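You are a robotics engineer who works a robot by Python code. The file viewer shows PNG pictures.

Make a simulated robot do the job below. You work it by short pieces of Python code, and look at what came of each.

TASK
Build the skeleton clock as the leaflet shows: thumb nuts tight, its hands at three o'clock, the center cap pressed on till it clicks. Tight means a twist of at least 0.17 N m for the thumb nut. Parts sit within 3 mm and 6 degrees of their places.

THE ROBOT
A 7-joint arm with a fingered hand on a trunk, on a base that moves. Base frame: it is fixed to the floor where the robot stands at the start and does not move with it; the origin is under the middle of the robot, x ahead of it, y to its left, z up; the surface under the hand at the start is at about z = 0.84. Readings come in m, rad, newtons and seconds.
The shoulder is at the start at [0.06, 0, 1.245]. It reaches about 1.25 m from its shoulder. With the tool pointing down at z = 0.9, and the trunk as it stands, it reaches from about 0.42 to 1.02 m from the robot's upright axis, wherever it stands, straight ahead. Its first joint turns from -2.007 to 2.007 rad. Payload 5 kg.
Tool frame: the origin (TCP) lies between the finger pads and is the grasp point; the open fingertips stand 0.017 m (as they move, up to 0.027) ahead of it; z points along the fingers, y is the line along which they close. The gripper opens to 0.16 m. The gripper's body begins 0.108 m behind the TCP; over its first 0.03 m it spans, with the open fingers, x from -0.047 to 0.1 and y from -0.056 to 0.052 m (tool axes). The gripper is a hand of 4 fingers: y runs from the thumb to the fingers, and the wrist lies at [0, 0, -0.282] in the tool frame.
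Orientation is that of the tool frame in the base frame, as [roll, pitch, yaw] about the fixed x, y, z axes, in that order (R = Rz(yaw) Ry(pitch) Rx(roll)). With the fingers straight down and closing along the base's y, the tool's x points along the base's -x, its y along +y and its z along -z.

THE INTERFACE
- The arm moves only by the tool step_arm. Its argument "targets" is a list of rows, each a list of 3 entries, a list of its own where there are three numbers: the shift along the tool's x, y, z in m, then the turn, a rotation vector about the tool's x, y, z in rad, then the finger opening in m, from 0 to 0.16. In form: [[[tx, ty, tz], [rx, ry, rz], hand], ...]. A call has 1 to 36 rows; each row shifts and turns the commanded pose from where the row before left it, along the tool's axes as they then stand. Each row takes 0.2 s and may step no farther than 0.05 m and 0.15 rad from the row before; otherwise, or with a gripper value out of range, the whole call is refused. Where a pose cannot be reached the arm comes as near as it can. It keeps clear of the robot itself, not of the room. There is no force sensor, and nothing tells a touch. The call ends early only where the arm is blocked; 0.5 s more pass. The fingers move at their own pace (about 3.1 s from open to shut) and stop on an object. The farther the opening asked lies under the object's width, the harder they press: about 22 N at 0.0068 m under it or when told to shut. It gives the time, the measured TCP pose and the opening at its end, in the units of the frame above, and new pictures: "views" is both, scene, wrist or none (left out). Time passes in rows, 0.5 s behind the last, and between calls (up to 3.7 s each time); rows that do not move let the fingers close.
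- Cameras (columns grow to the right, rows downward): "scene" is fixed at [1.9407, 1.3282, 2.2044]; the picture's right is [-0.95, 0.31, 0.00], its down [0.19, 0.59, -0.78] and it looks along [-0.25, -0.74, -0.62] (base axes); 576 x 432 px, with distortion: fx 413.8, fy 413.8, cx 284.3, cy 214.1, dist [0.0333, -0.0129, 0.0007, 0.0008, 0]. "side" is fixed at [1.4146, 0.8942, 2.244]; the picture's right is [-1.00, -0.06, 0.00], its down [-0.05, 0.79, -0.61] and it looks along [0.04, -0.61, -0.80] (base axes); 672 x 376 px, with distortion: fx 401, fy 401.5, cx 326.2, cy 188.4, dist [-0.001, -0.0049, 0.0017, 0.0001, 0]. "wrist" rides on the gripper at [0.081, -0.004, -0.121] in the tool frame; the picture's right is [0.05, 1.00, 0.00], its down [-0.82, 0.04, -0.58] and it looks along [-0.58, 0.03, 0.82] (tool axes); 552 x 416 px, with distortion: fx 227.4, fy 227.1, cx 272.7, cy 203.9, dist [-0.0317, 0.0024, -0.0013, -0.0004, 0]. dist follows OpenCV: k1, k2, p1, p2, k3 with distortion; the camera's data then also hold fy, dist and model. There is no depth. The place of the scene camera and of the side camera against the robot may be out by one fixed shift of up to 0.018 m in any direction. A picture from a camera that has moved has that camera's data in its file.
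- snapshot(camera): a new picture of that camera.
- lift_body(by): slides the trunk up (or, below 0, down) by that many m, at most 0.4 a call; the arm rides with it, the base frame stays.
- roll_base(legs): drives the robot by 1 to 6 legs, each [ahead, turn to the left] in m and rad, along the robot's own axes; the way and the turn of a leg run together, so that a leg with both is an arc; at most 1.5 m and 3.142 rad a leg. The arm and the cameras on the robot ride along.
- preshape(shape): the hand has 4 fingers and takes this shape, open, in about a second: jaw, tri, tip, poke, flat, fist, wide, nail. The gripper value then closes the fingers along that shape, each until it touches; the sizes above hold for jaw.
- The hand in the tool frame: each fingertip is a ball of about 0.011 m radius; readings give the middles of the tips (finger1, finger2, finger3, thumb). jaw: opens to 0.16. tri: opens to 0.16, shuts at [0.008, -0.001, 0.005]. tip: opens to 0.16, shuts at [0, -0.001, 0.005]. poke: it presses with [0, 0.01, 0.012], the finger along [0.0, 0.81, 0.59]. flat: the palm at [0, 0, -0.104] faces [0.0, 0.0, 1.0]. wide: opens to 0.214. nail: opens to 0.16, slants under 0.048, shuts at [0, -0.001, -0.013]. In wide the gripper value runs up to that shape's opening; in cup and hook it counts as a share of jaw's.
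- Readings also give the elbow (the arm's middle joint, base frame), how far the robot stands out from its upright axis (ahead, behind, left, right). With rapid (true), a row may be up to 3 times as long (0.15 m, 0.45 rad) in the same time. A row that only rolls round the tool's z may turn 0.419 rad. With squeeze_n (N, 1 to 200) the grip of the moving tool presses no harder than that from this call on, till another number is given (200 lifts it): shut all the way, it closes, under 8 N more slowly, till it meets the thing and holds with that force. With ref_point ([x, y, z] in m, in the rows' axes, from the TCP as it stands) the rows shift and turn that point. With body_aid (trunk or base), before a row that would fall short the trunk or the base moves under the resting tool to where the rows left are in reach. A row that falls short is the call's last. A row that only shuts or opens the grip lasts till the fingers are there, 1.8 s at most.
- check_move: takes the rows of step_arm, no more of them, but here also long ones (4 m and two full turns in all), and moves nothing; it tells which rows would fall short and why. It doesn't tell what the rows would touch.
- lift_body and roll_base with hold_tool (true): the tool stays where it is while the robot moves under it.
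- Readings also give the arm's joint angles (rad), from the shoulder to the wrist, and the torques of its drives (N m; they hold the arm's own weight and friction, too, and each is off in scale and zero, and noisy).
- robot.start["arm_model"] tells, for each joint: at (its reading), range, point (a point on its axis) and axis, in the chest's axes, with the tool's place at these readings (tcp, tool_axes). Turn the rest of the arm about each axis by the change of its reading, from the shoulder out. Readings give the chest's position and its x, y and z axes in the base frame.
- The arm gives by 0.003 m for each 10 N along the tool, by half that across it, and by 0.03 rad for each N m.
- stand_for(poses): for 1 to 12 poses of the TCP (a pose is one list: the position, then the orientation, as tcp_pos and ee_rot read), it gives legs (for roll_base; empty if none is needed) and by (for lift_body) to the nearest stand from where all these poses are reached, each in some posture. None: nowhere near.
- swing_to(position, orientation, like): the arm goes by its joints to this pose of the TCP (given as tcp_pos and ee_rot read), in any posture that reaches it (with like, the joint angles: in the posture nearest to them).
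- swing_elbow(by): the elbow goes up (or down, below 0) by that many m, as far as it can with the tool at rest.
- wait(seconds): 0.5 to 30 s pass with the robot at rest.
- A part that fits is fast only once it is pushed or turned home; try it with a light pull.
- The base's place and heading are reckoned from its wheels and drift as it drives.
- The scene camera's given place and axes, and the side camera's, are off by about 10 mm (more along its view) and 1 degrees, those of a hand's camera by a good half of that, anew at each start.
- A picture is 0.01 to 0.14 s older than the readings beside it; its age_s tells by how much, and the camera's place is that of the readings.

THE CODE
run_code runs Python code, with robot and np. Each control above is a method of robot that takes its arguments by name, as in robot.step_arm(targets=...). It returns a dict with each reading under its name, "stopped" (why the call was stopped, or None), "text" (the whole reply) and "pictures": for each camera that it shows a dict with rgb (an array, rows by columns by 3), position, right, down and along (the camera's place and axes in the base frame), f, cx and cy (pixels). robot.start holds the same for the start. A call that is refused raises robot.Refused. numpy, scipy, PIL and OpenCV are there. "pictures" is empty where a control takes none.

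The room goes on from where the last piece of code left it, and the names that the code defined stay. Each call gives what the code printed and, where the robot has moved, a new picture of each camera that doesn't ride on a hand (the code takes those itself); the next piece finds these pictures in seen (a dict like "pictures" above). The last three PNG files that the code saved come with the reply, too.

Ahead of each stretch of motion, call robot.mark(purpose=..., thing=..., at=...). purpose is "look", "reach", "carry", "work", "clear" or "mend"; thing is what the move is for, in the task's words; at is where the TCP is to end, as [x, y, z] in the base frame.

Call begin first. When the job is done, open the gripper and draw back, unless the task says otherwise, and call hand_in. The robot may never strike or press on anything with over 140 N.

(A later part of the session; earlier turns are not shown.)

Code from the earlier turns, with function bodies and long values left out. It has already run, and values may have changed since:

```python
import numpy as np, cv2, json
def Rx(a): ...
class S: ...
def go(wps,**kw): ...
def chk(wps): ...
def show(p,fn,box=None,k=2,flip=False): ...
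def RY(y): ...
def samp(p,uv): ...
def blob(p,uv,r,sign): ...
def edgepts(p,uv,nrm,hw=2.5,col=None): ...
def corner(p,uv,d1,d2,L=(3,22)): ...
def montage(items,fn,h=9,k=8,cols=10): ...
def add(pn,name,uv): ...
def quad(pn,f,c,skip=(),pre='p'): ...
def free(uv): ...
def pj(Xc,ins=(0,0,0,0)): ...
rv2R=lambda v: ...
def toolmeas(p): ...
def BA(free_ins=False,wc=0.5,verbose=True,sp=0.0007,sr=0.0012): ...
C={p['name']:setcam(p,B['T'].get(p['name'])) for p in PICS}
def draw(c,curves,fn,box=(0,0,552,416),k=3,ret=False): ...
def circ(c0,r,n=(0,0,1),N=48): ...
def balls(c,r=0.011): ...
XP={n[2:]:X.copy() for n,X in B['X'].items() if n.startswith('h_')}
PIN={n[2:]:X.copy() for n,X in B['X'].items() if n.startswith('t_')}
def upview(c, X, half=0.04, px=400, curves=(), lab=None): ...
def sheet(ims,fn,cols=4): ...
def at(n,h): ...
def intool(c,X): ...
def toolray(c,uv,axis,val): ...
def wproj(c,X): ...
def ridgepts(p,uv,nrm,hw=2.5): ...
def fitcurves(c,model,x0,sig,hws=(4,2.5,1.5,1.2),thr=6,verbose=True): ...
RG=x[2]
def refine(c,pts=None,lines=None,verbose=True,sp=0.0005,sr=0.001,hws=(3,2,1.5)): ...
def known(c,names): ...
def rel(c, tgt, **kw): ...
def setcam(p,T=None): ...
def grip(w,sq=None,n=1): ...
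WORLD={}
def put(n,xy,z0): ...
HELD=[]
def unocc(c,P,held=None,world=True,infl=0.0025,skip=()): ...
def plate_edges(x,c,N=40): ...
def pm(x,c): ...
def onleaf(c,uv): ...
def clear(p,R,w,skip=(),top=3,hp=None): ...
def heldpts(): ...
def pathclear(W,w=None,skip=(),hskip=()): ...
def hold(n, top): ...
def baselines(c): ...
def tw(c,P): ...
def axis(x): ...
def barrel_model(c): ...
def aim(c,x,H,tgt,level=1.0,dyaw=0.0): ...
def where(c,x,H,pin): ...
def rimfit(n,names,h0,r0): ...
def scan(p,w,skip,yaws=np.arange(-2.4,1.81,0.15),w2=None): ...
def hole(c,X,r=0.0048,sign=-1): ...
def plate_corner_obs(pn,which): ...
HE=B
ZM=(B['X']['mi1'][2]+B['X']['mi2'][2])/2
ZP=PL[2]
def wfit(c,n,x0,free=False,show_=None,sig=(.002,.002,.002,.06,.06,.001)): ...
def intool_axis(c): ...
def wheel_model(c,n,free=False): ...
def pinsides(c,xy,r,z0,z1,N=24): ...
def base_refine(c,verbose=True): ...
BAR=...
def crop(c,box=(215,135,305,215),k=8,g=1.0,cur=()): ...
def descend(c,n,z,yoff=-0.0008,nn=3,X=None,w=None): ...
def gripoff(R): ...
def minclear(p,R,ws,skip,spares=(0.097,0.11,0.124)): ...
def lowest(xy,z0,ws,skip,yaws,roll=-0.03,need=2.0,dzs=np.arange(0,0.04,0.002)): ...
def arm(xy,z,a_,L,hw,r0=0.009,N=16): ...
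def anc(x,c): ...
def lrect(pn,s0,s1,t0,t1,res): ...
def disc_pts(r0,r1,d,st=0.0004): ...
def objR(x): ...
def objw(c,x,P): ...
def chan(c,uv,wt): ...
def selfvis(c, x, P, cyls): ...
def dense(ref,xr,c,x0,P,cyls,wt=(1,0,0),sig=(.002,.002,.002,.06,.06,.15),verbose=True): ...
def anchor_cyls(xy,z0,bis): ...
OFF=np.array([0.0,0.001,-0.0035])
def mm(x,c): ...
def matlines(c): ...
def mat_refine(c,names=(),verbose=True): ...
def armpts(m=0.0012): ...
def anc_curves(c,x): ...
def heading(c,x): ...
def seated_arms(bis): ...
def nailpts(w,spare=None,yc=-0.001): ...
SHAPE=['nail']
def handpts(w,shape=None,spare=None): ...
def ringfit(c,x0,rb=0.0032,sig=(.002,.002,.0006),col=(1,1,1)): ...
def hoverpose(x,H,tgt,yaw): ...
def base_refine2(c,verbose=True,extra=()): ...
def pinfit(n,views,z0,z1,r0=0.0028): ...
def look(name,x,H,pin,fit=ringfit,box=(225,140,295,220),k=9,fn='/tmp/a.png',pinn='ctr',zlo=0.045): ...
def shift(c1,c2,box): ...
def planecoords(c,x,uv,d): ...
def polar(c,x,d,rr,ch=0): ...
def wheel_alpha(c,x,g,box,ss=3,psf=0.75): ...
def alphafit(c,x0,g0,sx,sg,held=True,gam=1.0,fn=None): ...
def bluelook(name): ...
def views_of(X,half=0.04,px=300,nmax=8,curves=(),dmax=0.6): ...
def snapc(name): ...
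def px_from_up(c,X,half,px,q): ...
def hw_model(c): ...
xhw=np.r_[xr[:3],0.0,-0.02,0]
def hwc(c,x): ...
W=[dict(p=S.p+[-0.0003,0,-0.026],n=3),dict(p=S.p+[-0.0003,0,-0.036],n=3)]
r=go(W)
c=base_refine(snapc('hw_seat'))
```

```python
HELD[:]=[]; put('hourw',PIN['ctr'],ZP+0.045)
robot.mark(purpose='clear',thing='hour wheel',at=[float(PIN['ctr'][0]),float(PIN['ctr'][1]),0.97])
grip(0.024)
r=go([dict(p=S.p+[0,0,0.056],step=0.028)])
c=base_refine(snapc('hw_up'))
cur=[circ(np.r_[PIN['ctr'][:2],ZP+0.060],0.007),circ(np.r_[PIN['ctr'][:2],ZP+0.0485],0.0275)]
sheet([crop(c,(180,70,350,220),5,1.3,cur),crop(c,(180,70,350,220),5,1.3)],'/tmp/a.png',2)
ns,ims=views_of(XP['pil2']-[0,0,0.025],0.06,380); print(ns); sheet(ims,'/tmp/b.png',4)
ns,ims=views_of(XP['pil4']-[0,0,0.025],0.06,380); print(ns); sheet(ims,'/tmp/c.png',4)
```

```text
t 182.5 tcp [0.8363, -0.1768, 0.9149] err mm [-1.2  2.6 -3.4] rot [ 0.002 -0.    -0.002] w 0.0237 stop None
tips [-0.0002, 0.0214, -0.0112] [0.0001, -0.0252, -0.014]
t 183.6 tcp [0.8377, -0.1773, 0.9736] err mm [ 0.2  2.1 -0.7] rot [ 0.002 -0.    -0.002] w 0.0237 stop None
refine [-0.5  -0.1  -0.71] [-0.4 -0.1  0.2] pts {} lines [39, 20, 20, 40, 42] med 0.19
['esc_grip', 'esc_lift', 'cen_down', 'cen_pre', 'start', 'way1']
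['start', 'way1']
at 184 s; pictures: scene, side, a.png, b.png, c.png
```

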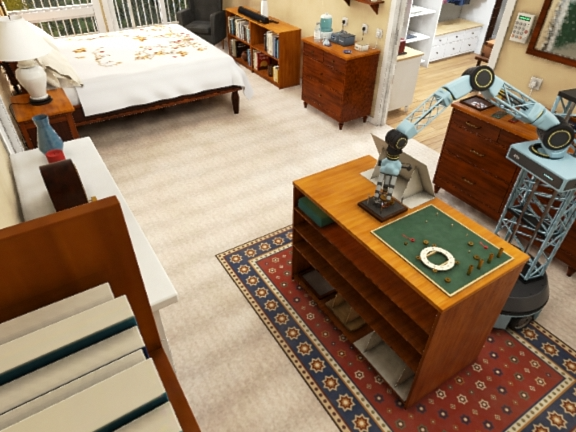

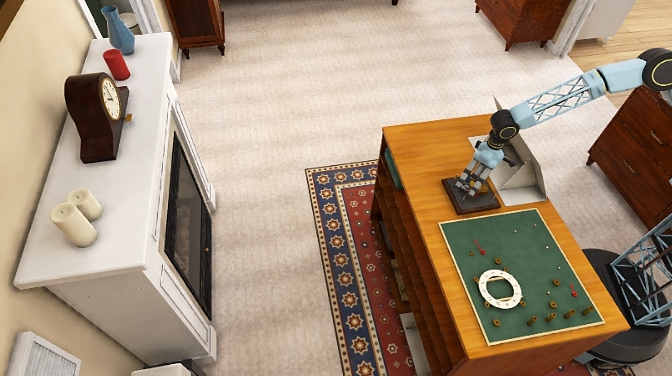

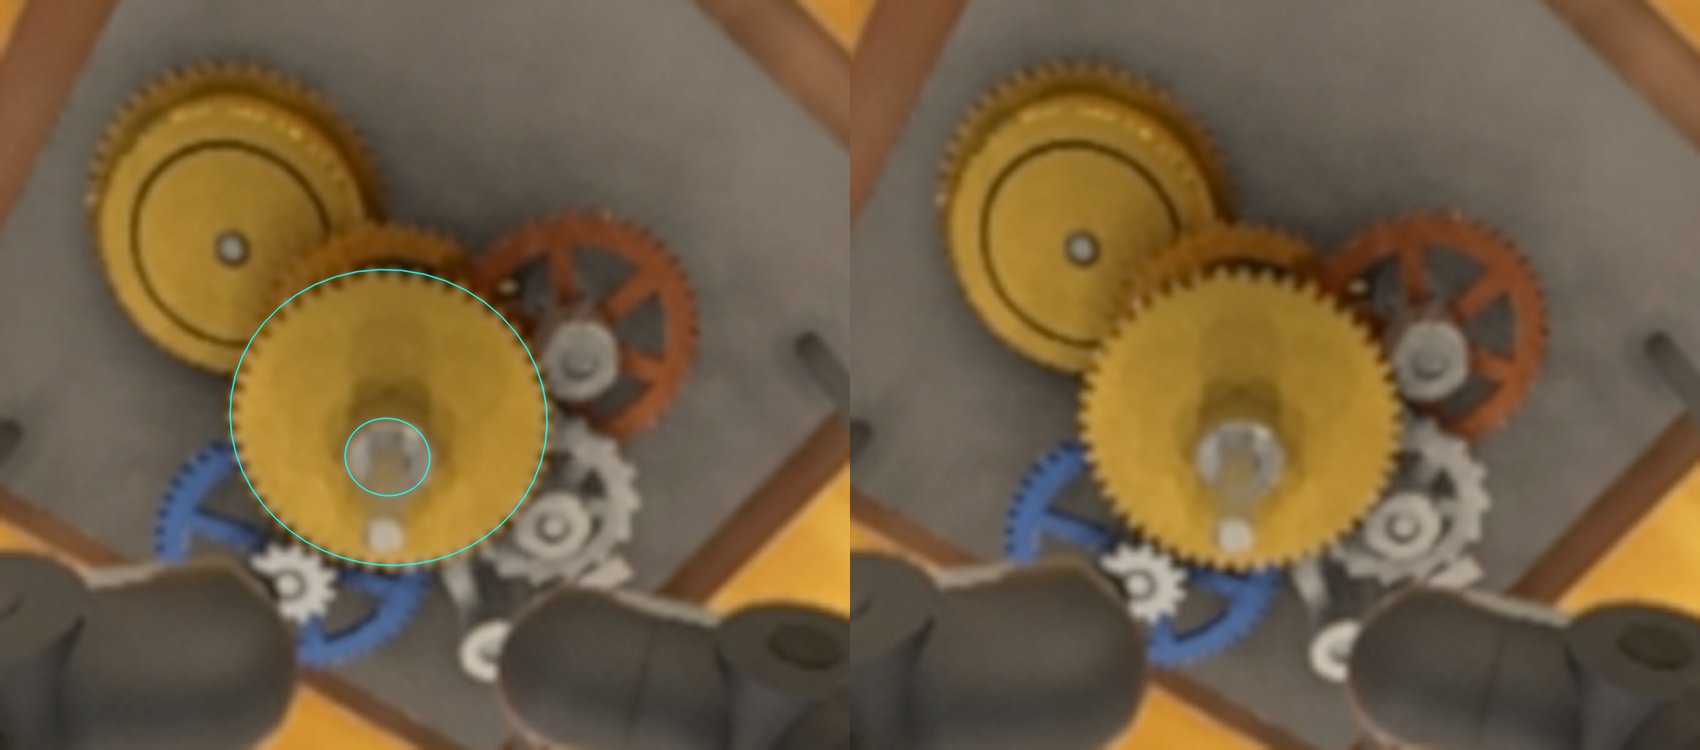

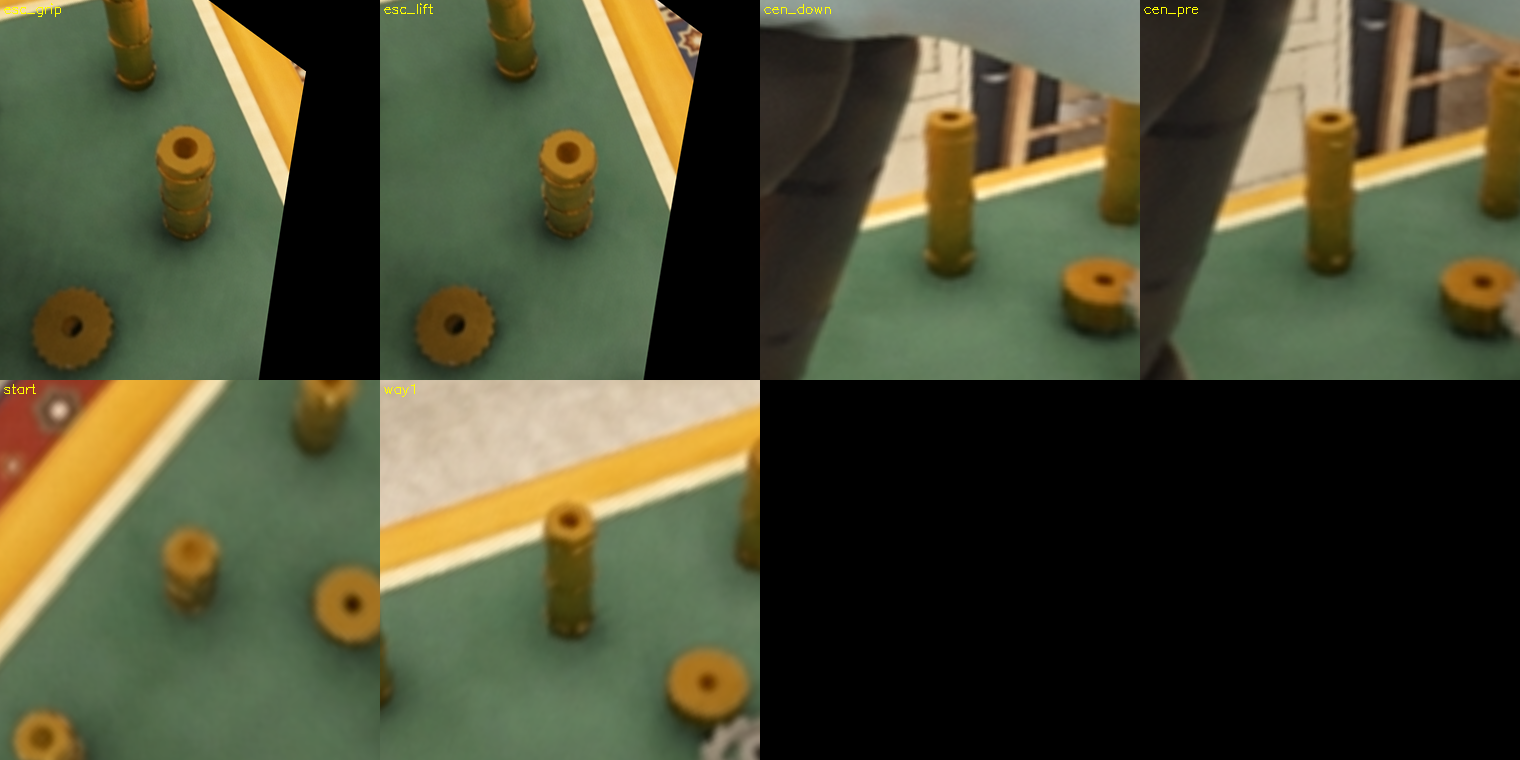

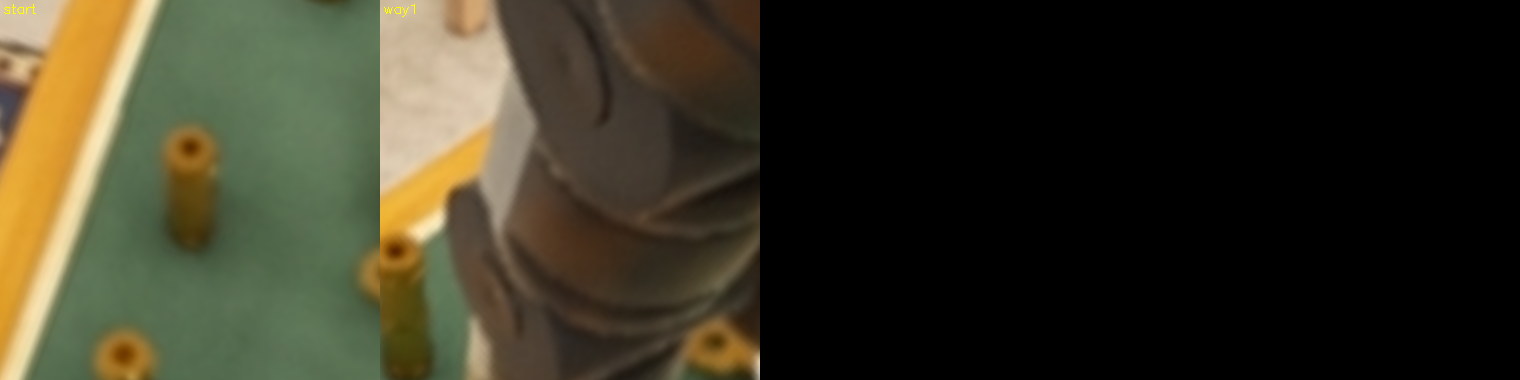

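```python
def table(xy,z,ws,skip,yaws,spares=(0.094,0.108,0.124)):
    out=[]
    for yw in yaws:
        m=min(minclear(np.r_[xy,z+dz],RY(yw)@Rx(-0.02),ws,skip,spares) for dz in (0,0.03,0.06)); out.append(f'{yw:.1f}:{m[0]:.0f}({m[1][-6:]})')
    print(' '.join(out))
YW=np.arange(-2.0,1.25,0.2)
for sh,dz in (('nail',0.033),('tip',0.051)):
    SHAPE[0]=sh; print(sh)
    for n in ('sBL','sBR','sTL','sTR'): print(n,end=' '); table(PIN[n][:2],ZP+dz,(0.01,0.028),['pin_'+n],YW)
    for n in ('pil1','pil4'): print(n,end=' '); table(XP[n][:2],ZM+dz,(0.01,0.028),[n],YW[3:-2])
SHAPE[0]='nail'
```

```text
nail
sBL -2.0:-13(hourw) -1.8:-14(hourw) -1.6:-12(hourw) -1.4:-9(copper) -1.2:-11(in_sTL) -1.0:12(copper) -0.8:28(copper) -0.6:34(eaflet) -0.4:19(eaflet) -0.2:2(eaflet) -0.0:-10(eaflet) 0.2:-12(eaflet) 0.4:-12(eaflet) 0.6:-7(eaflet) 0.8:-2(in_ctr) 1.0:-5(in_ctr) 1.2:1(hourw)
sBR -2.0:22(blue) -1.8:16(blue) -1.6:6(blue) -1.4:-12(in_sTR) -1.2:-14(anchor) -1.0:-13(esc) -0.8:-16(hourw) -0.6:-13(hourw) -0.4:-14(esc) -0.2:-13(hourw) -0.0:-13(hourw) 0.2:-12(hourw) 0.4:-9(eaflet) 0.6:-5(eaflet) 0.8:3(strut) 1.0:-8(strut) 1.2:12(strut)
sTL -2.0:19(copper) -1.8:15(copper) -1.6:11(copper) -1.4:9(copper) -1.2:4(copper) -1.0:1(copper) -0.8:-4(in_ctr) -0.6:-4(in_ctr) -0.4:-4(esc) -0.2:-3(esc) -0.0:3(esc) 0.2:5(anchor) 0.4:11(anchor) 0.6:18(anchor) 0.8:25(copper) 1.0:22(copper) 1.2:15(in_sBL)
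sTR -2.0:-10(anchor) -1.8:-9(anchor) -1.6:-6(anchor) -1.4:-4(blue) -1.2:-3(blue) -1.0:0(blue) -0.8:7(blue) -0.6:16(blue) -0.4:14(in_sTL) -0.2:-2(in_sTL) -0.0:-10(in_sTL) 0.2:-4(copper) 0.4:-9(copper) 0.6:-12(hourw) 0.8:-13(hourw) 1.0:-13(hourw) 1.2:-12(blue)
pil1 -1.4:1(pil2) -1.2:-0(pil3) -1.0:-1(pil3) -0.8:3(pil2) -0.6:14(pil2) -0.4:27(pil2) -0.2:35(hhand) -0.0:33(hhand) 0.2:32(hhand) 0.4:33(hhand) 0.6:36(hhand) 0.8:38(pil2)
pil4 -1.4:-4(pil3) -1.2:-3(pil3) -1.0:4(pil3) -0.8:14(pil3) -0.6:24(pil3) -0.4:33(pil3) -0.2:32(dial) -0.0:27(dial) 0.2:24(dial) 0.4:22(dial) 0.6:21(dial) 0.8:21(dial)
tip
sBL -2.0:-11(hourw) -1.8:-12(in_ctr) -1.6:-9(hourw) -1.4:1(copper) -1.2:-11(in_sTL) -1.0:13(in_sTL) -0.8:29(eaflet) -0.6:29(eaflet) -0.4:20(eaflet) -0.2:3(eaflet) -0.0:-8(eaflet) 0.2:-9(eaflet) 0.4:-9(eaflet) 0.6:-5(eaflet) 0.8:2(eaflet) 1.0:12(eaflet) 1.2:17(in_ctr)
sBR -2.0:22(blue) -1.8:17(blue) -1.6:9(in_sTR) -1.4:-12(in_sTR) -1.2:-5(anchor) -1.0:-11(hourw) -0.8:-15(in_ctr) -0.6:-11(hourw) -0.4:-11(hourw) -0.2:-11(hourw) -0.0:-11(hourw) 0.2:-7(eaflet) 0.4:-7(eaflet) 0.6:-3(eaflet) 0.8:4(eaflet) 1.0:-10(strut) 1.2:12(strut)
sTL -2.0:19(copper) -1.8:14(copper) -1.6:10(copper) -1.4:6(copper) -1.2:4(copper) -1.0:3(copper) -0.8:3(copper) -0.6:4(copper) -0.4:6(copper) -0.2:7(esc) -0.0:10(esc) 0.2:13(esc) 0.4:17(esc) 0.6:22(esc) 0.8:25(copper) 1.0:22(copper) 1.2:16(in_sBL)
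sTR -2.0:-11(anchor) -1.8:-10(anchor) -1.6:-6(anchor) -1.4:-0(anchor) -1.2:5(anchor) -1.0:9(anchor) -0.8:12(anchor) -0.6:16(anchor) -0.4:16(in_sTL) -0.2:-1(in_sTL) -0.0:-8(in_sTL) 0.2:9(anchor) 0.4:1(in_sTL) 0.6:-10(in_sTL) 0.8:-11(in_ctr) 1.0:-11(hourw) 1.2:-9(hourw)
pil1 -1.4:12(pil2) -1.2:6(pil3) -1.0:6(pil2) -0.8:10(pil2) -0.6:20(pil2) -0.4:33(pil2) -0.2:39(hhand) -0.0:37(hhand) 0.2:36(hhand) 0.4:37(hhand) 0.6:39(hhand) 0.8:39(pil2)
pil4 -1.4:15(pil3) -1.2:16(pil3) -1.0:19(pil3) -0.8:23(pil3) -0.6:29(pil3) -0.4:36(pil3) -0.2:36(dial) -0.0:32(dial) 0.2:29(dial) 0.4:27(dial) 0.6:26(dial) 0.8:26(dial)
at 184 s; pictures: none, as the robot has not moved
```

```python
def reach(n,yaw,zt,w,via,thing,zend):
    R=RY(yaw)@Rx(-0.02); tg=np.r_[XP[n][:2],zt]-OFF; d=tg-np.array(via[-1]['p']); d[2]=0; d/=np.linalg.norm(d)
    W=via+[dict(p=tg-d*0.012+[0,0,0.016],R=R,w=w),dict(p=tg+[0,0,0.007]),dict(p=tg)]
    m=pathclear(W); assert m>8; r=chk(W); assert 'every row' in r['text']
    robot.mark(purpose='reach',thing=thing,at=[float(XP[n][0]),float(XP[n][1]),float(zend)])
    return go(W)
r=reach('pil4',-0.5,ZM+0.054+0.016,0.029,[dict(p=[0.80,0.0,0.975],R=RY(-0.65)@Rx(-0.02),w=0.029)],'pillar',ZM+0.033)
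```

```text
[0.8   0.    0.975] (21.9, 'pin_ctr', 'tnail') 
[0.733 0.371 0.939] (36.4, 'pil4', 'fnail') 
[0.731 0.382 0.93 ] (29.2, 'pil4', 'fnail') 
[0.731 0.382 0.923] (22.7, 'pil4', 'fnail') 
every row is in reach
fingertips at the last pose, as now bent (base frame): [[0.764, 0.508, 0.938], [0.741, 0.403, 0.932], [0.816, 0.478, 0.938], [0.718, 0.362, 0.934]]
t 187.2 tcp [0.7301, 0.3843, 0.9202] err mm [-0.6  2.  -2.5] rot [ 0.001 -0.    -0.004] w 0.0281 stop None
at 187 s; pictures: scene, side
```

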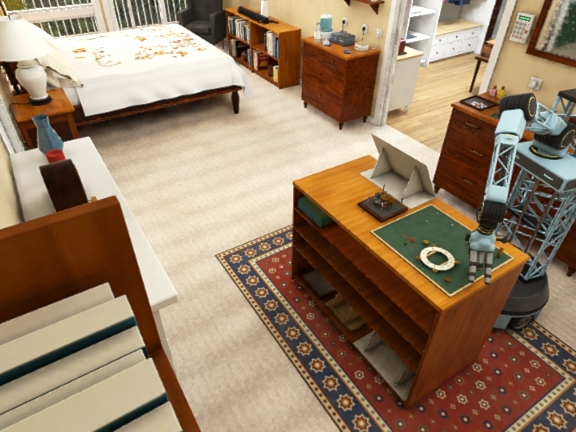

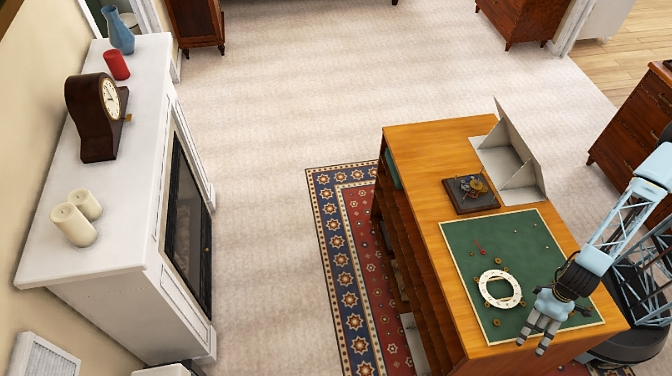

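```python
c=mat_refine(snapc('p4_pre')); X=XP['pil4']; print(c['T'][0],c['tp'],intool(c,X))
cur=[circ(X,0.0032),circ(X,0.0075),circ(np.r_[X[:2],ZM],0.0075)]
sheet([crop(c,(235,125,290,200),12,1.5,cur),crop(c,(235,125,290,200),12,1.5)],'/tmp/a.png',2); show(c,'/tmp/b.png',k=2)
```

```text
refine [ 0.18 -1.65 -0.11] [-0.3 -0.3  1.6] pts {} lines [18, 25, 1, 0] med 0.13
[0.7304 0.3827 0.9204] [0.7301 0.3843 0.9202] [0.     0.0003 0.0174]
at 187 s; pictures: a.png, b.png
```

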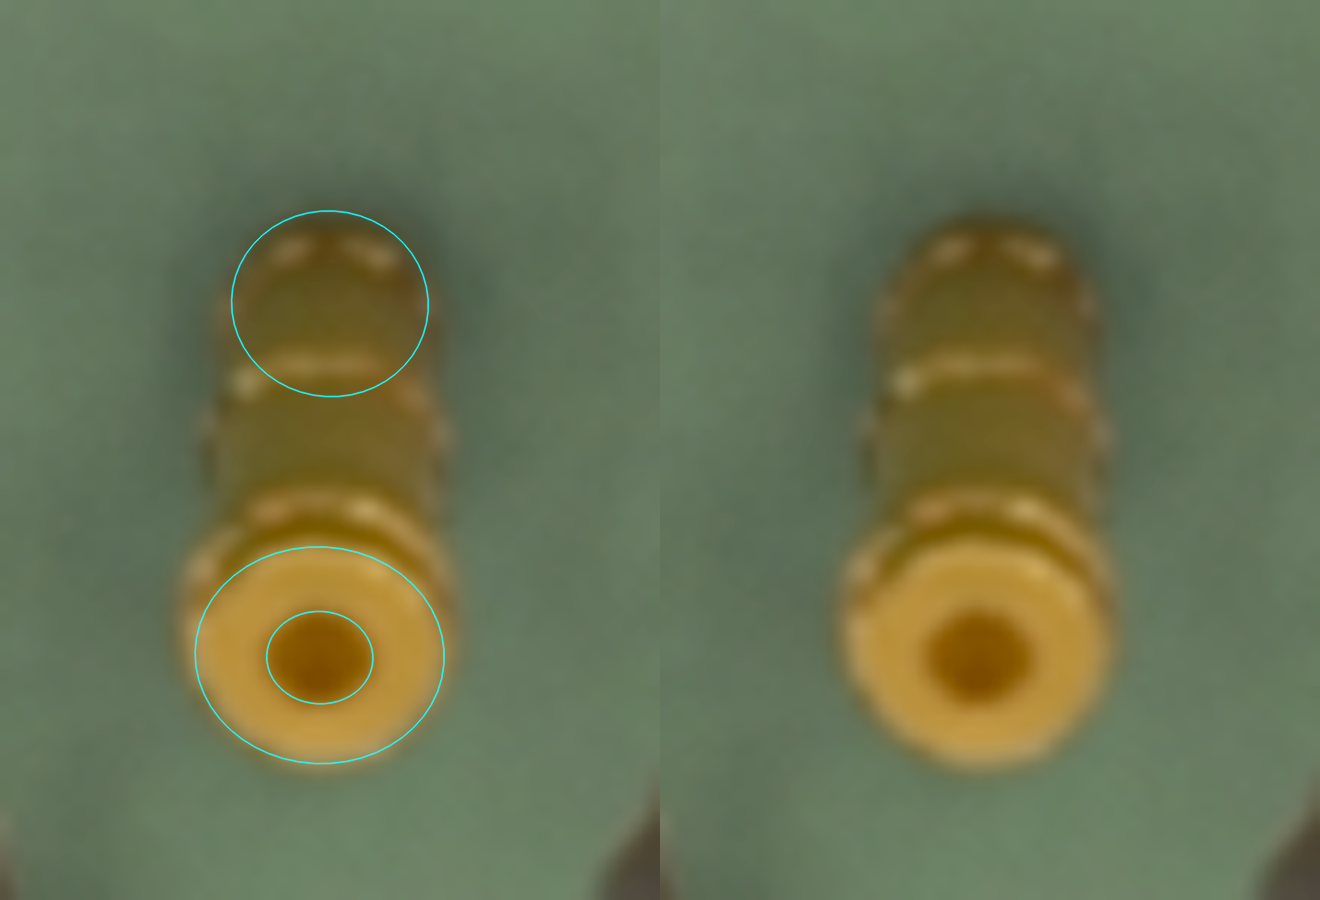

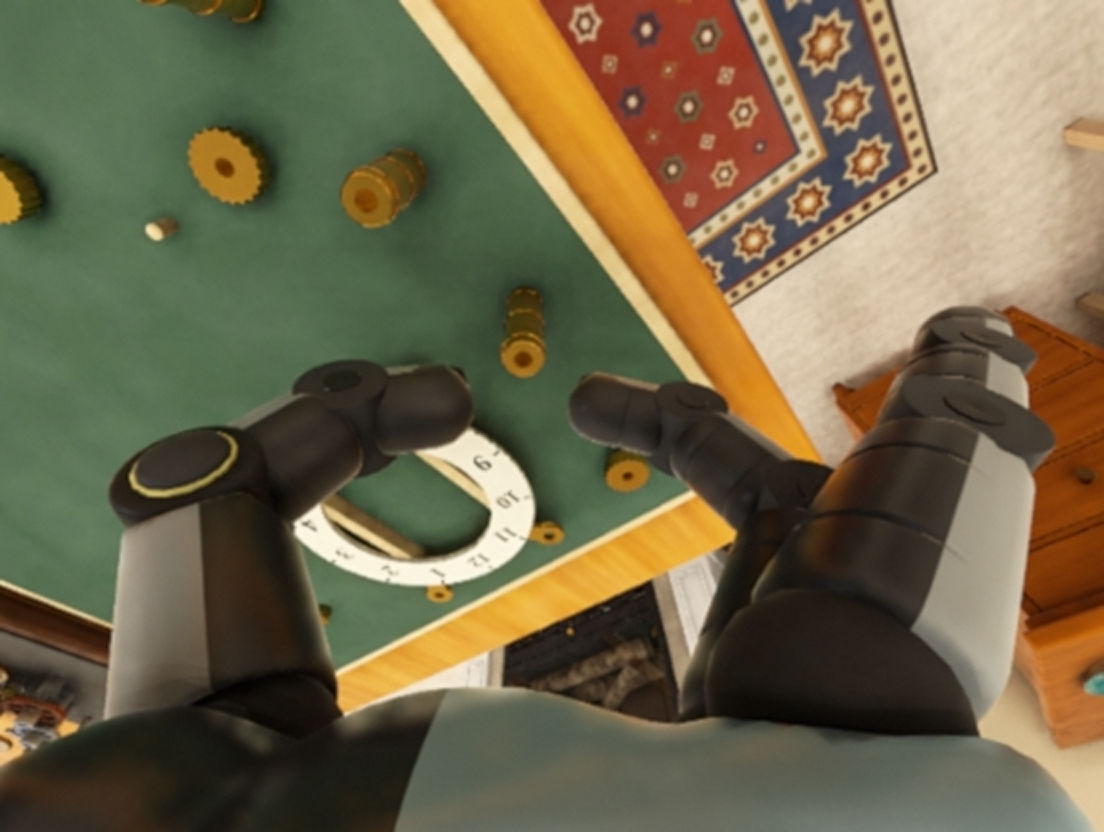

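```python
PH=0.054
def pil_model(c):
    MK={}
    def m(x):
        a_=axis(x); o=HE['cp']; cur=[circ(x[:3],x[5],a_,N=20)]
        mid=x[:3]+a_*0.04; s=np.cross(a_,mid-o); s/=np.linalg.norm(s); near=np.cross(s,a_); near*=np.sign(near@(o-mid))
        for k in (1,-1): cur.append(x[:3]+k*s*x[6]+np.r_[np.linspace(0.010,0.023,10),np.linspace(0.032,0.046,12)][:,None]*a_)
        t=np.linspace(-0.9,0.9,13)[:,None]; cur.append(x[:3]+a_*PH+x[7]*(np.cos(t)*near+np.sin(t)*s))
        cw=[tw(c,P) for P in cur]
        if not MK:
            for i,P in enumerate(cw): MK[i]=unocc(c,P,held=[],world=False,infl=0.001) if i else None
        return [(P,k,MK[i]) for i,(P,k) in enumerate(zip(cw,[(1,1,0.5),'edge','edge','edge']))]
    return m
def pilfit(c,x0,sig=(.002,.002,.0006,.03,.03,.0004,.0004,.0003),fn=None):
    x=fitcurves(c,pil_model(c),x0,sig,hws=(2.5,1.5,1.2),thr=7)
    if fn:
        cur=[P for P,k,m in pil_model(c)(x)]; u=wproj(c,tw(c,x[:3]+axis(x)*0.025))[0]; box=(u[0]-30,u[1]-42,u[0]+30,u[1]+42)
        sheet([crop(c,box,10,1.6,cur),crop(c,box,10,1.6)],fn,2)
    return x
def pil_down(n,pre,name):
    c=C[pre]; x=pilfit(c,np.r_[intool(c,XP[n]),intool_axis(c),0.0032,0.0077,0.0077],sig=(.003,.003,.0003,.003,.003,.0004,.0004,.0005))
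    X=tw(c,x[:3]); print('moved',(X-XP[n])*1e3); assert np.linalg.norm(X-XP[n])<0.004; XP[n]=X
    tg=X-c['T'][1]@[0,-0.0015,-0.022]; a=rel(c,tg); a['p']=a['p']+[0,0,-0.0003]
    r=go([dict(p=a['p']+[0,0,0.022]),dict(p=a['p']+[0,0,0.008]),dict(a,n=1)])
    c=mat_refine(snapc(name)); p0=intool(c,X); print('pred',p0)
    return pilfit(c,np.r_[p0,intool_axis(c),x[5:]],fn='/tmp/a.png')
xp=pil_down('pil4','p4_pre','p4_down'); print(intool_axis(C['p4_down']))
```

```text
fit [-0.      0.0003  0.0174  0.0001 -0.011   0.0032  0.007   0.0064] sd [0.0002 0.0001 0.0003 0.003  0.0028 0.0001 0.0001 0.0002] n [21, 20, 22, 13] med px 0.16
moved [ 0.0331 -0.017  -0.014 ]
t 188.3 tcp [0.7304, 0.3838, 0.8807] err mm [-1.6 -0.8 -2.3] rot [ 0.001 -0.    -0.004] w 0.0281 stop None
refine [-0.03 -0.01 -0.04] [-0.   0.1  0.4] pts {} lines [15, 9, 0, 0] med 0.13
pred [-0.001  -0.0006 -0.0226]
fit [-0.0011 -0.0006 -0.0225 -0.0186 -0.0197  0.0032  0.0073  0.0065] sd [0.0005 0.0001 0.0006 0.0082 0.0023 0.0001 0.0001 0.0003] n [21, 22, 22, 13] med px 0.13
[ 0.0002 -0.0208]
at 188 s; pictures: scene, side, a.png
```

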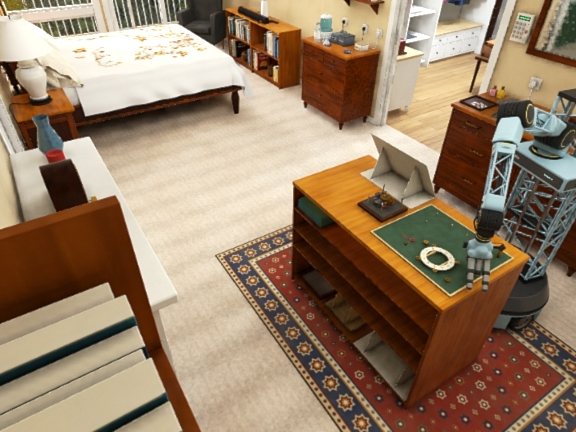

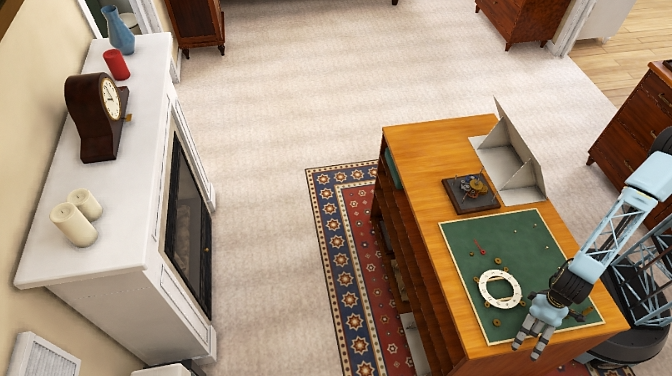

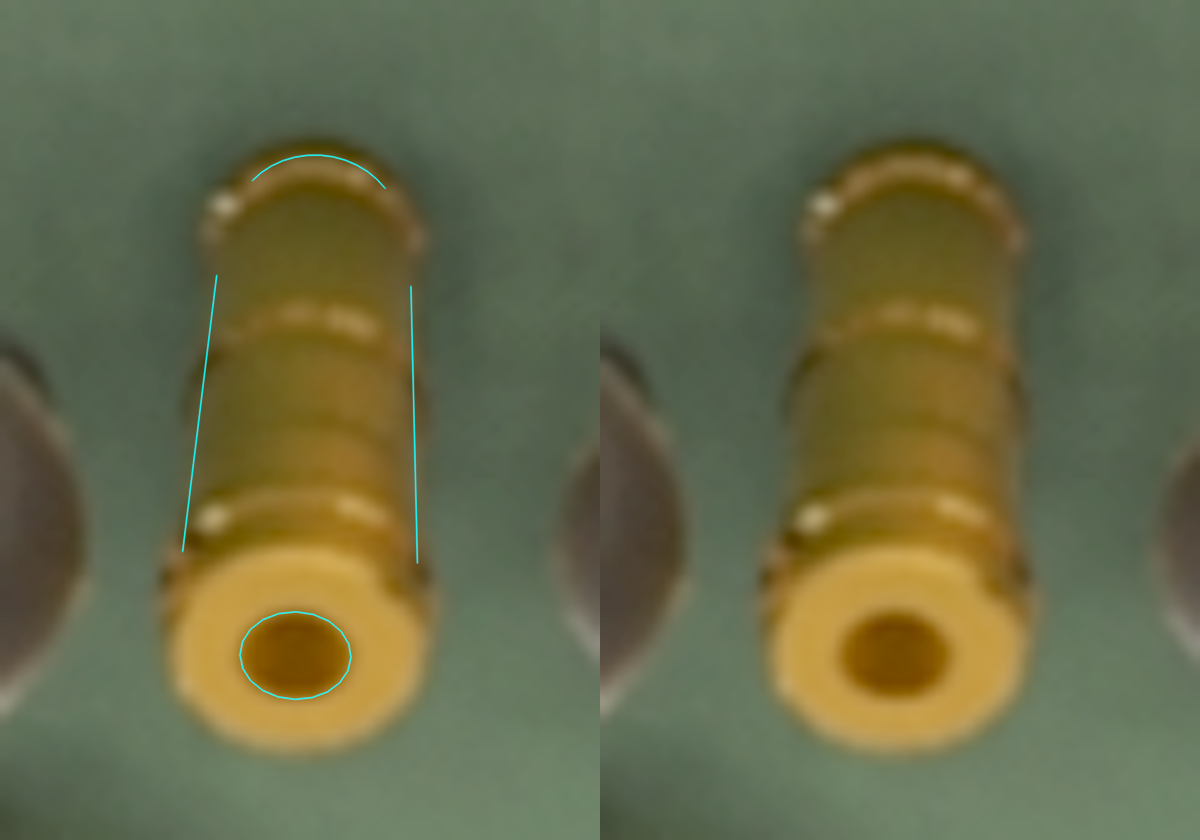

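```python
def pil_model(c):
    MK={}; FL={}
    def m(x):
        a_=axis(x); o=HE['cp']; cur=[circ(x[:3],x[5],a_,N=20)]
        mid=x[:3]+a_*0.04; s=np.cross(a_,mid-o); s/=np.linalg.norm(s); near=np.cross(s,a_); near*=np.sign(near@(o-mid))
        for k in (1,-1): cur.append(x[:3]+k*s*x[6]+np.r_[np.linspace(0.012,0.022,8),np.linspace(0.032,0.045,12)][:,None]*a_)
        t=np.linspace(-0.9,0.9,13)[:,None]; cur.append(x[:3]+a_*PH+x[7]*(np.cos(t)*near+np.sin(t)*s))
        cw=[tw(c,P) for P in cur]
        if not MK:
            cm=wproj(c,tw(c,mid))[0]
            for i,P in enumerate(cw):
                uv=wproj(c,P); tg=np.gradient(uv,axis=0); FL[i]=i>0 and ((np.c_[tg[:,1],-tg[:,0]]*(uv-cm)).sum()<0)
                MK[i]=unocc(c,P[::-1] if FL[i] else P,held=[],world=False,infl=0.001) if i else None
        return [(P[::-1] if FL[i] else P,k,MK[i]) for i,(P,k) in enumerate(zip(cw,[(1,1,0.5)]+[(-0.6,0,1)]*3))]
    return m
for n in ('p4_pre','p4_down'):
    c=C[n]; xq=pilfit(c,np.r_[intool(c,XP['pil4']),intool_axis(c),0.0032,0.0075,0.0075],sig=(.002,.002,.0003,.002,.002,.0004,.0004,.001))
PR=xq[5:].copy()
def pil_grip(n,x):
    r=grip(0.0,6,n=2); c=snapc(n+'_grip'); x1=pilfit(c,x,sig=(.002,.002,.0003,.03,.03,.0004,.0002,.0001))
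    assert 0.008<r['width']<0.016
    return x1
def pil_lift(n,stud,x):
    robot.mark(purpose='carry',thing='pillar',at=[float(PIN[stud][0]),float(PIN[stud][1]),float(ZP+0.033)])
    r=go([dict(p=S.p+[0,0,0.024],step=0.008),dict(p=S.p+[0,0,0.045])]); c=snapc(n+'_lift'); WORLD['peg_'+n]=[(*XP[n][:2],0.003,ZM,ZM+0.012)]; WORLD.pop(n,None)
    return pilfit(c,x,sig=(.002,.002,.0005,.04,.04,.0004,.0002,.0001),fn='/tmp/a.png')
xp=pil_grip('pil4',xq); xp=pil_lift('pil4','sTR',xp)
```

```text
fit [-0.      0.0002  0.0174 -0.     -0.0216  0.0032  0.0077  0.0072] sd [0.0002 0.0001 0.0003 0.002  0.0017 0.0001 0.0001 0.0002] n [21, 20, 20, 13] med px 0.12
fit [-0.0011 -0.0007 -0.0225 -0.0003 -0.0216  0.0033  0.0071  0.007 ] sd [0.0003 0.0001 0.0003 0.0022 0.0018 0.     0.0001 0.0002] n [21, 15, 18, 13] med px 0.12
t 190.3 tcp [0.7305, 0.384, 0.8805] err mm [-1.5 -0.6 -2.5] rot [ 0.001 -0.    -0.004] w 0.0102 stop None
tips [-0.0001, 0.0137, -0.0122] [-0.0002, -0.0198, -0.0147]
fit [-0.0016 -0.0011 -0.0226  0.0044 -0.0285  0.0033  0.0069  0.007 ] sd [0.0003 0.0001 0.0003 0.0038 0.0025 0.0001 0.0001 0.0001] n [21, 9, 12, 13] med px 0.13
t 191.6 tcp [0.7323, 0.3871, 0.9245] err mm [ 0.3  2.5 -3.5] rot [ 0.001 -0.    -0.004] w 0.0101 stop None
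fit [-0.0016 -0.0011 -0.0225  0.0021 -0.0308  0.0033  0.0072  0.007 ] sd [0.0004 0.0001 0.0005 0.0044 0.0023 0.0001 0.0001 0.0001] n [21, 12, 12, 13] med px 0.09
at 192 s; pictures: scene, side, a.png
```

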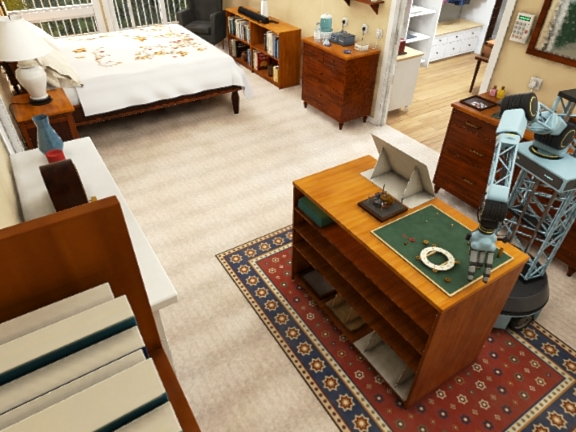

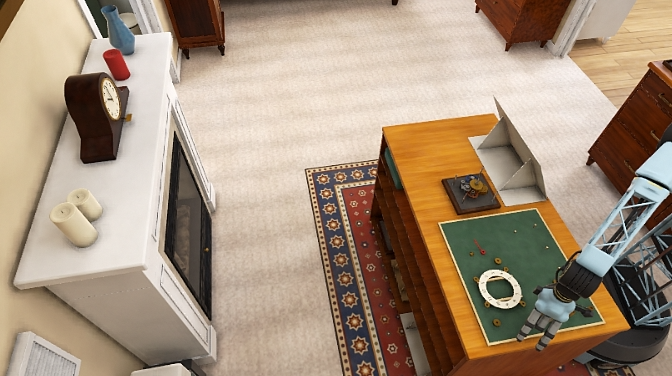

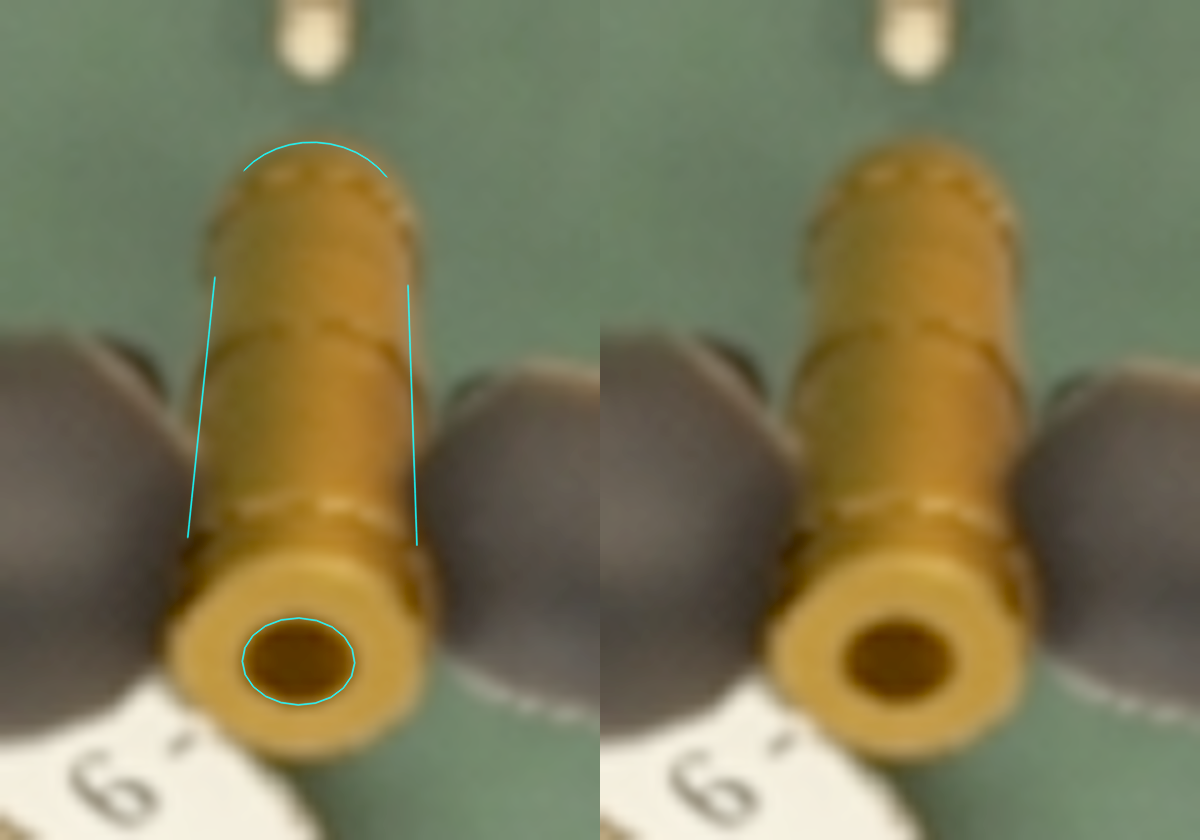

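```python
def pil_carry(x,stud,yaw,via):
    hold('pil',x[:3]); hp=hoverpose(x,PH,PIN[stud]+[0,0,0.011],yaw); d=hp['p']-np.array(via[-1]['p']); d[2]=0; d/=np.linalg.norm(d)
    W=via+[dict(p=hp['p']-d*0.008+[0,0,0.018],R=hp['R'],step=0.04),dict(p=hp['p']+[0,0,0.009]),dict(hp)]
    m=pathclear(W); assert m>8; r=chk(W); assert 'every row' in r['text']
    return go(W)
def pil_look(name,x,stud):
    c=base_refine(snapc(name)); x1=pilfit(c,x,sig=(.001,.001,.0003,.02,.02,.0003,.0002,.0001)); where(c,x1,PH,PIN[stud])
    cur=[P for P,k,m in pil_model(c)(x1)]+pinsides(c,PIN[stud][:2],0.0029,ZP,PIN[stud][2])+[circ(PIN[stud],0.0029)]; box=(228,120,292,228)
    sheet([crop(c,box,8,1.5,cur),crop(c,box,8,1.5)],'/tmp/a.png',2); return c,x1
for n in ('sBL','sBR','sTL','sTR'): PIN[n][2]=0.934
r=pil_carry(xp,'sTR',-0.55,[dict(p=S.p+[0.012,-0.035,0.022]),dict(p=[0.84,0.05,0.995],step=0.04)])
```

```text
[0.744 0.35  0.95 ] (57.4, 'pil3', 'th0') (40.9, 'peg_pil4', 'held')
[0.84  0.05  0.995] (77.5, 'dial', 'f30') (52.0, 'dial', 'held')
[ 0.914 -0.201  0.998] (59.4, 'pin_ctr', 'th0') (31.6, 'pin_sTL', 'held')
[ 0.917 -0.208  0.989] (55.1, 'pin_sTR', 'tnail') (23.6, 'pin_sTR', 'held')
[ 0.917 -0.208  0.98 ] (46.2, 'pin_sTR', 'tnail') (14.8, 'pin_sTR', 'held')
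every row is in reach
fingertips at the last pose, as now bent (base frame): [[0.94, -0.11, 0.975], [0.923, -0.195, 0.99], [0.994, -0.138, 0.978], [0.905, -0.224, 0.991]]
t 195.7 tcp [0.9168, -0.2066, 0.9779] err mm [ 0.2  1.7 -2.1] rot [-0.003 -0.001 -0.002] w 0.0101 stop None
at 196 s; pictures: scene, side
```

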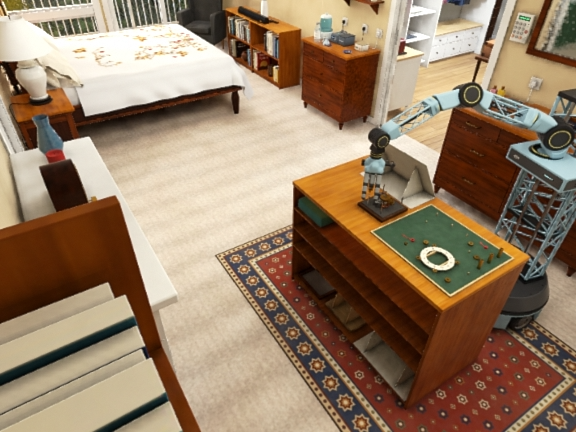

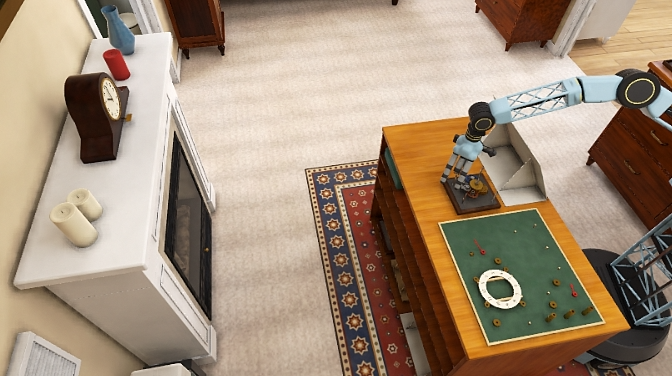

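```python
c,xp=pil_look('p4_hover',xp,'sTR'); show(c,'/tmp/b.png',k=2)
```

```text
refine [-0.67 -0.12 -0.15] [-0.2  0.3  1.4] pts {} lines [10, 31, 31, 9, 6] med 0.2
fit [-0.0018 -0.0009 -0.0226  0.0104 -0.0653  0.0033  0.0072  0.007 ] sd [0.0002 0.0001 0.0003 0.0054 0.0064 0.     0.0002 0.0001] n [21, 0, 0, 10] med px 0.07
bottom-pin mm [-2.   -0.6  12.46] top-pin [-0.67  0.92] tilt [-0.025 -0.028] bottom above plate 81.3
at 196 s; pictures: a.png, b.png
```

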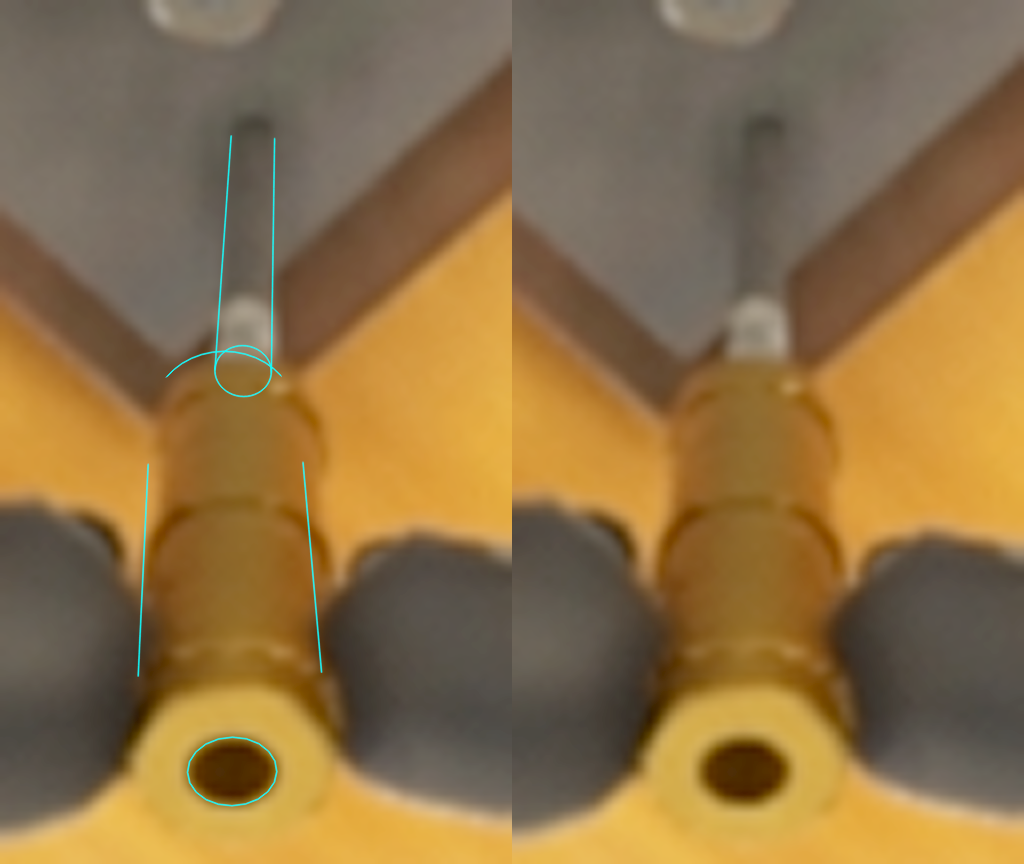

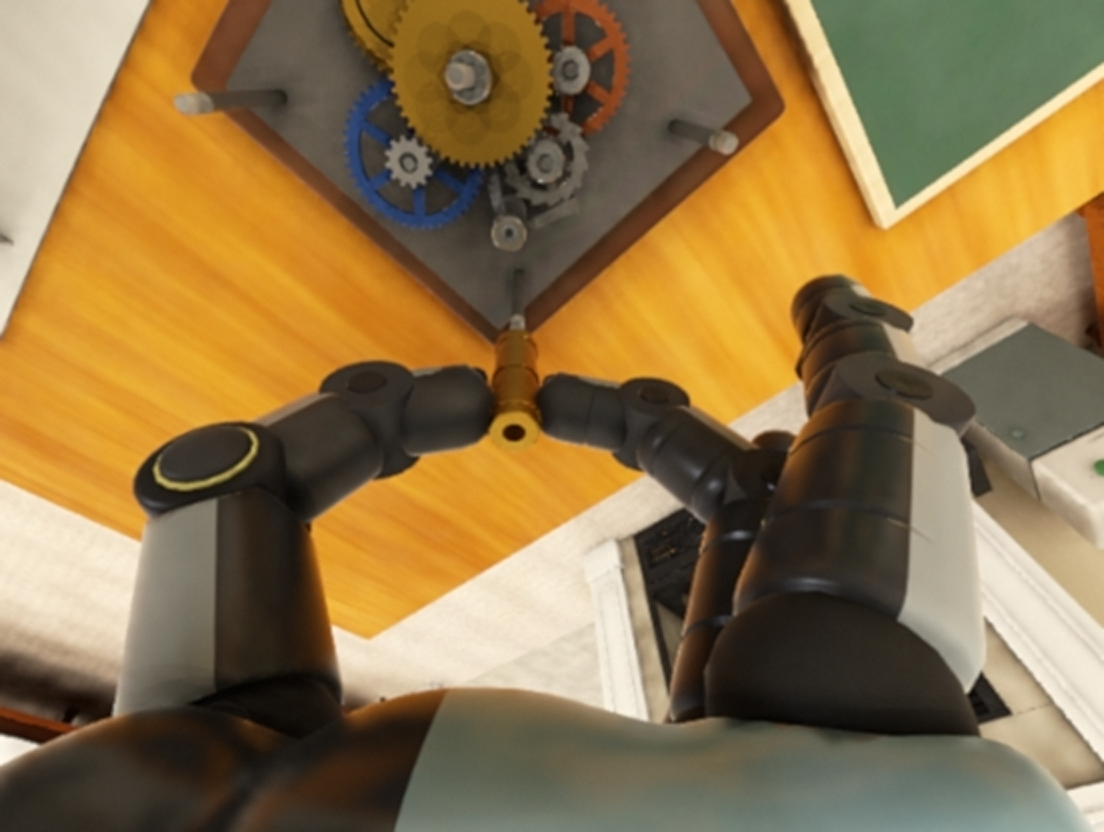

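```python
BARE={'sBL','sBR','sTL','sTR'}
def base_refine(c,verbose=True):
    L=baselines(c)
    P=circ(np.r_[BAR[:2],BAR[2]],RG,N=60); L.append((P,'ridge',unocc(c,P,skip=['barrel','pin_barrel'])))
    for n in BARE:
        for P in pinsides(c,PIN[n][:2],0.0029,ZP+0.015,0.931,N=12): L.append((P,'edge',unocc(c,P,skip=['pin_'+n])))
    return refine(c,None,L,verbose=verbose,sp=0.0007)
def pil_look(name,x,stud,ref=None):
    c=base_refine(snapc(name)); where(c,x,PH,PIN[stud])
    if ref: print('shift top',shift(C[ref],c,(247,207,268,226)))
    cur=[P for P,k,m in pil_model(c)(x)]+pinsides(c,PIN[stud][:2],0.0029,ZP,PIN[stud][2])+[circ(PIN[stud],0.0029)]; box=(228,120,292,228)
    sheet([crop(c,box,8,1.5,cur),crop(c,box,8,1.5)]+([crop(C[ref],box,8,1.5,[P for P,k,m in pil_model(C[ref])(x)])] if ref else []),'/tmp/a.png',3 if ref else 2); return c
xp=pilfit(C['pil4_lift'],np.array([-0.0016,-0.0011,-0.0225,0.0021,-0.0308,0.0033,0.0072,0.007]),sig=(.002,.002,.0003,.04,.04,.0004,.0002,.0001))
c=pil_look('p4_hover',xp,'sTR','pil4_lift')
```

```text
fit [-0.0016 -0.0011 -0.0225  0.0016 -0.0307  0.0033  0.0072  0.007 ] sd [0.0003 0.0001 0.0003 0.0037 0.0024 0.     0.0001 0.0001] n [21, 12, 12, 13] med px 0.09
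refine [-0.59 -0.19 -0.2 ] [0.  0.8 0.7] pts {} lines [10, 31, 31, 9, 6, 12, 12, 0, 0, 10, 8, 12, 12] med 0.31
bottom-pin mm [-0.74  0.67 12.29] top-pin [-0.77  0.83] tilt [ 0.001 -0.003] bottom above plate 81.1
shift top [0.0717 0.3752]
at 196 s; pictures: a.png
```

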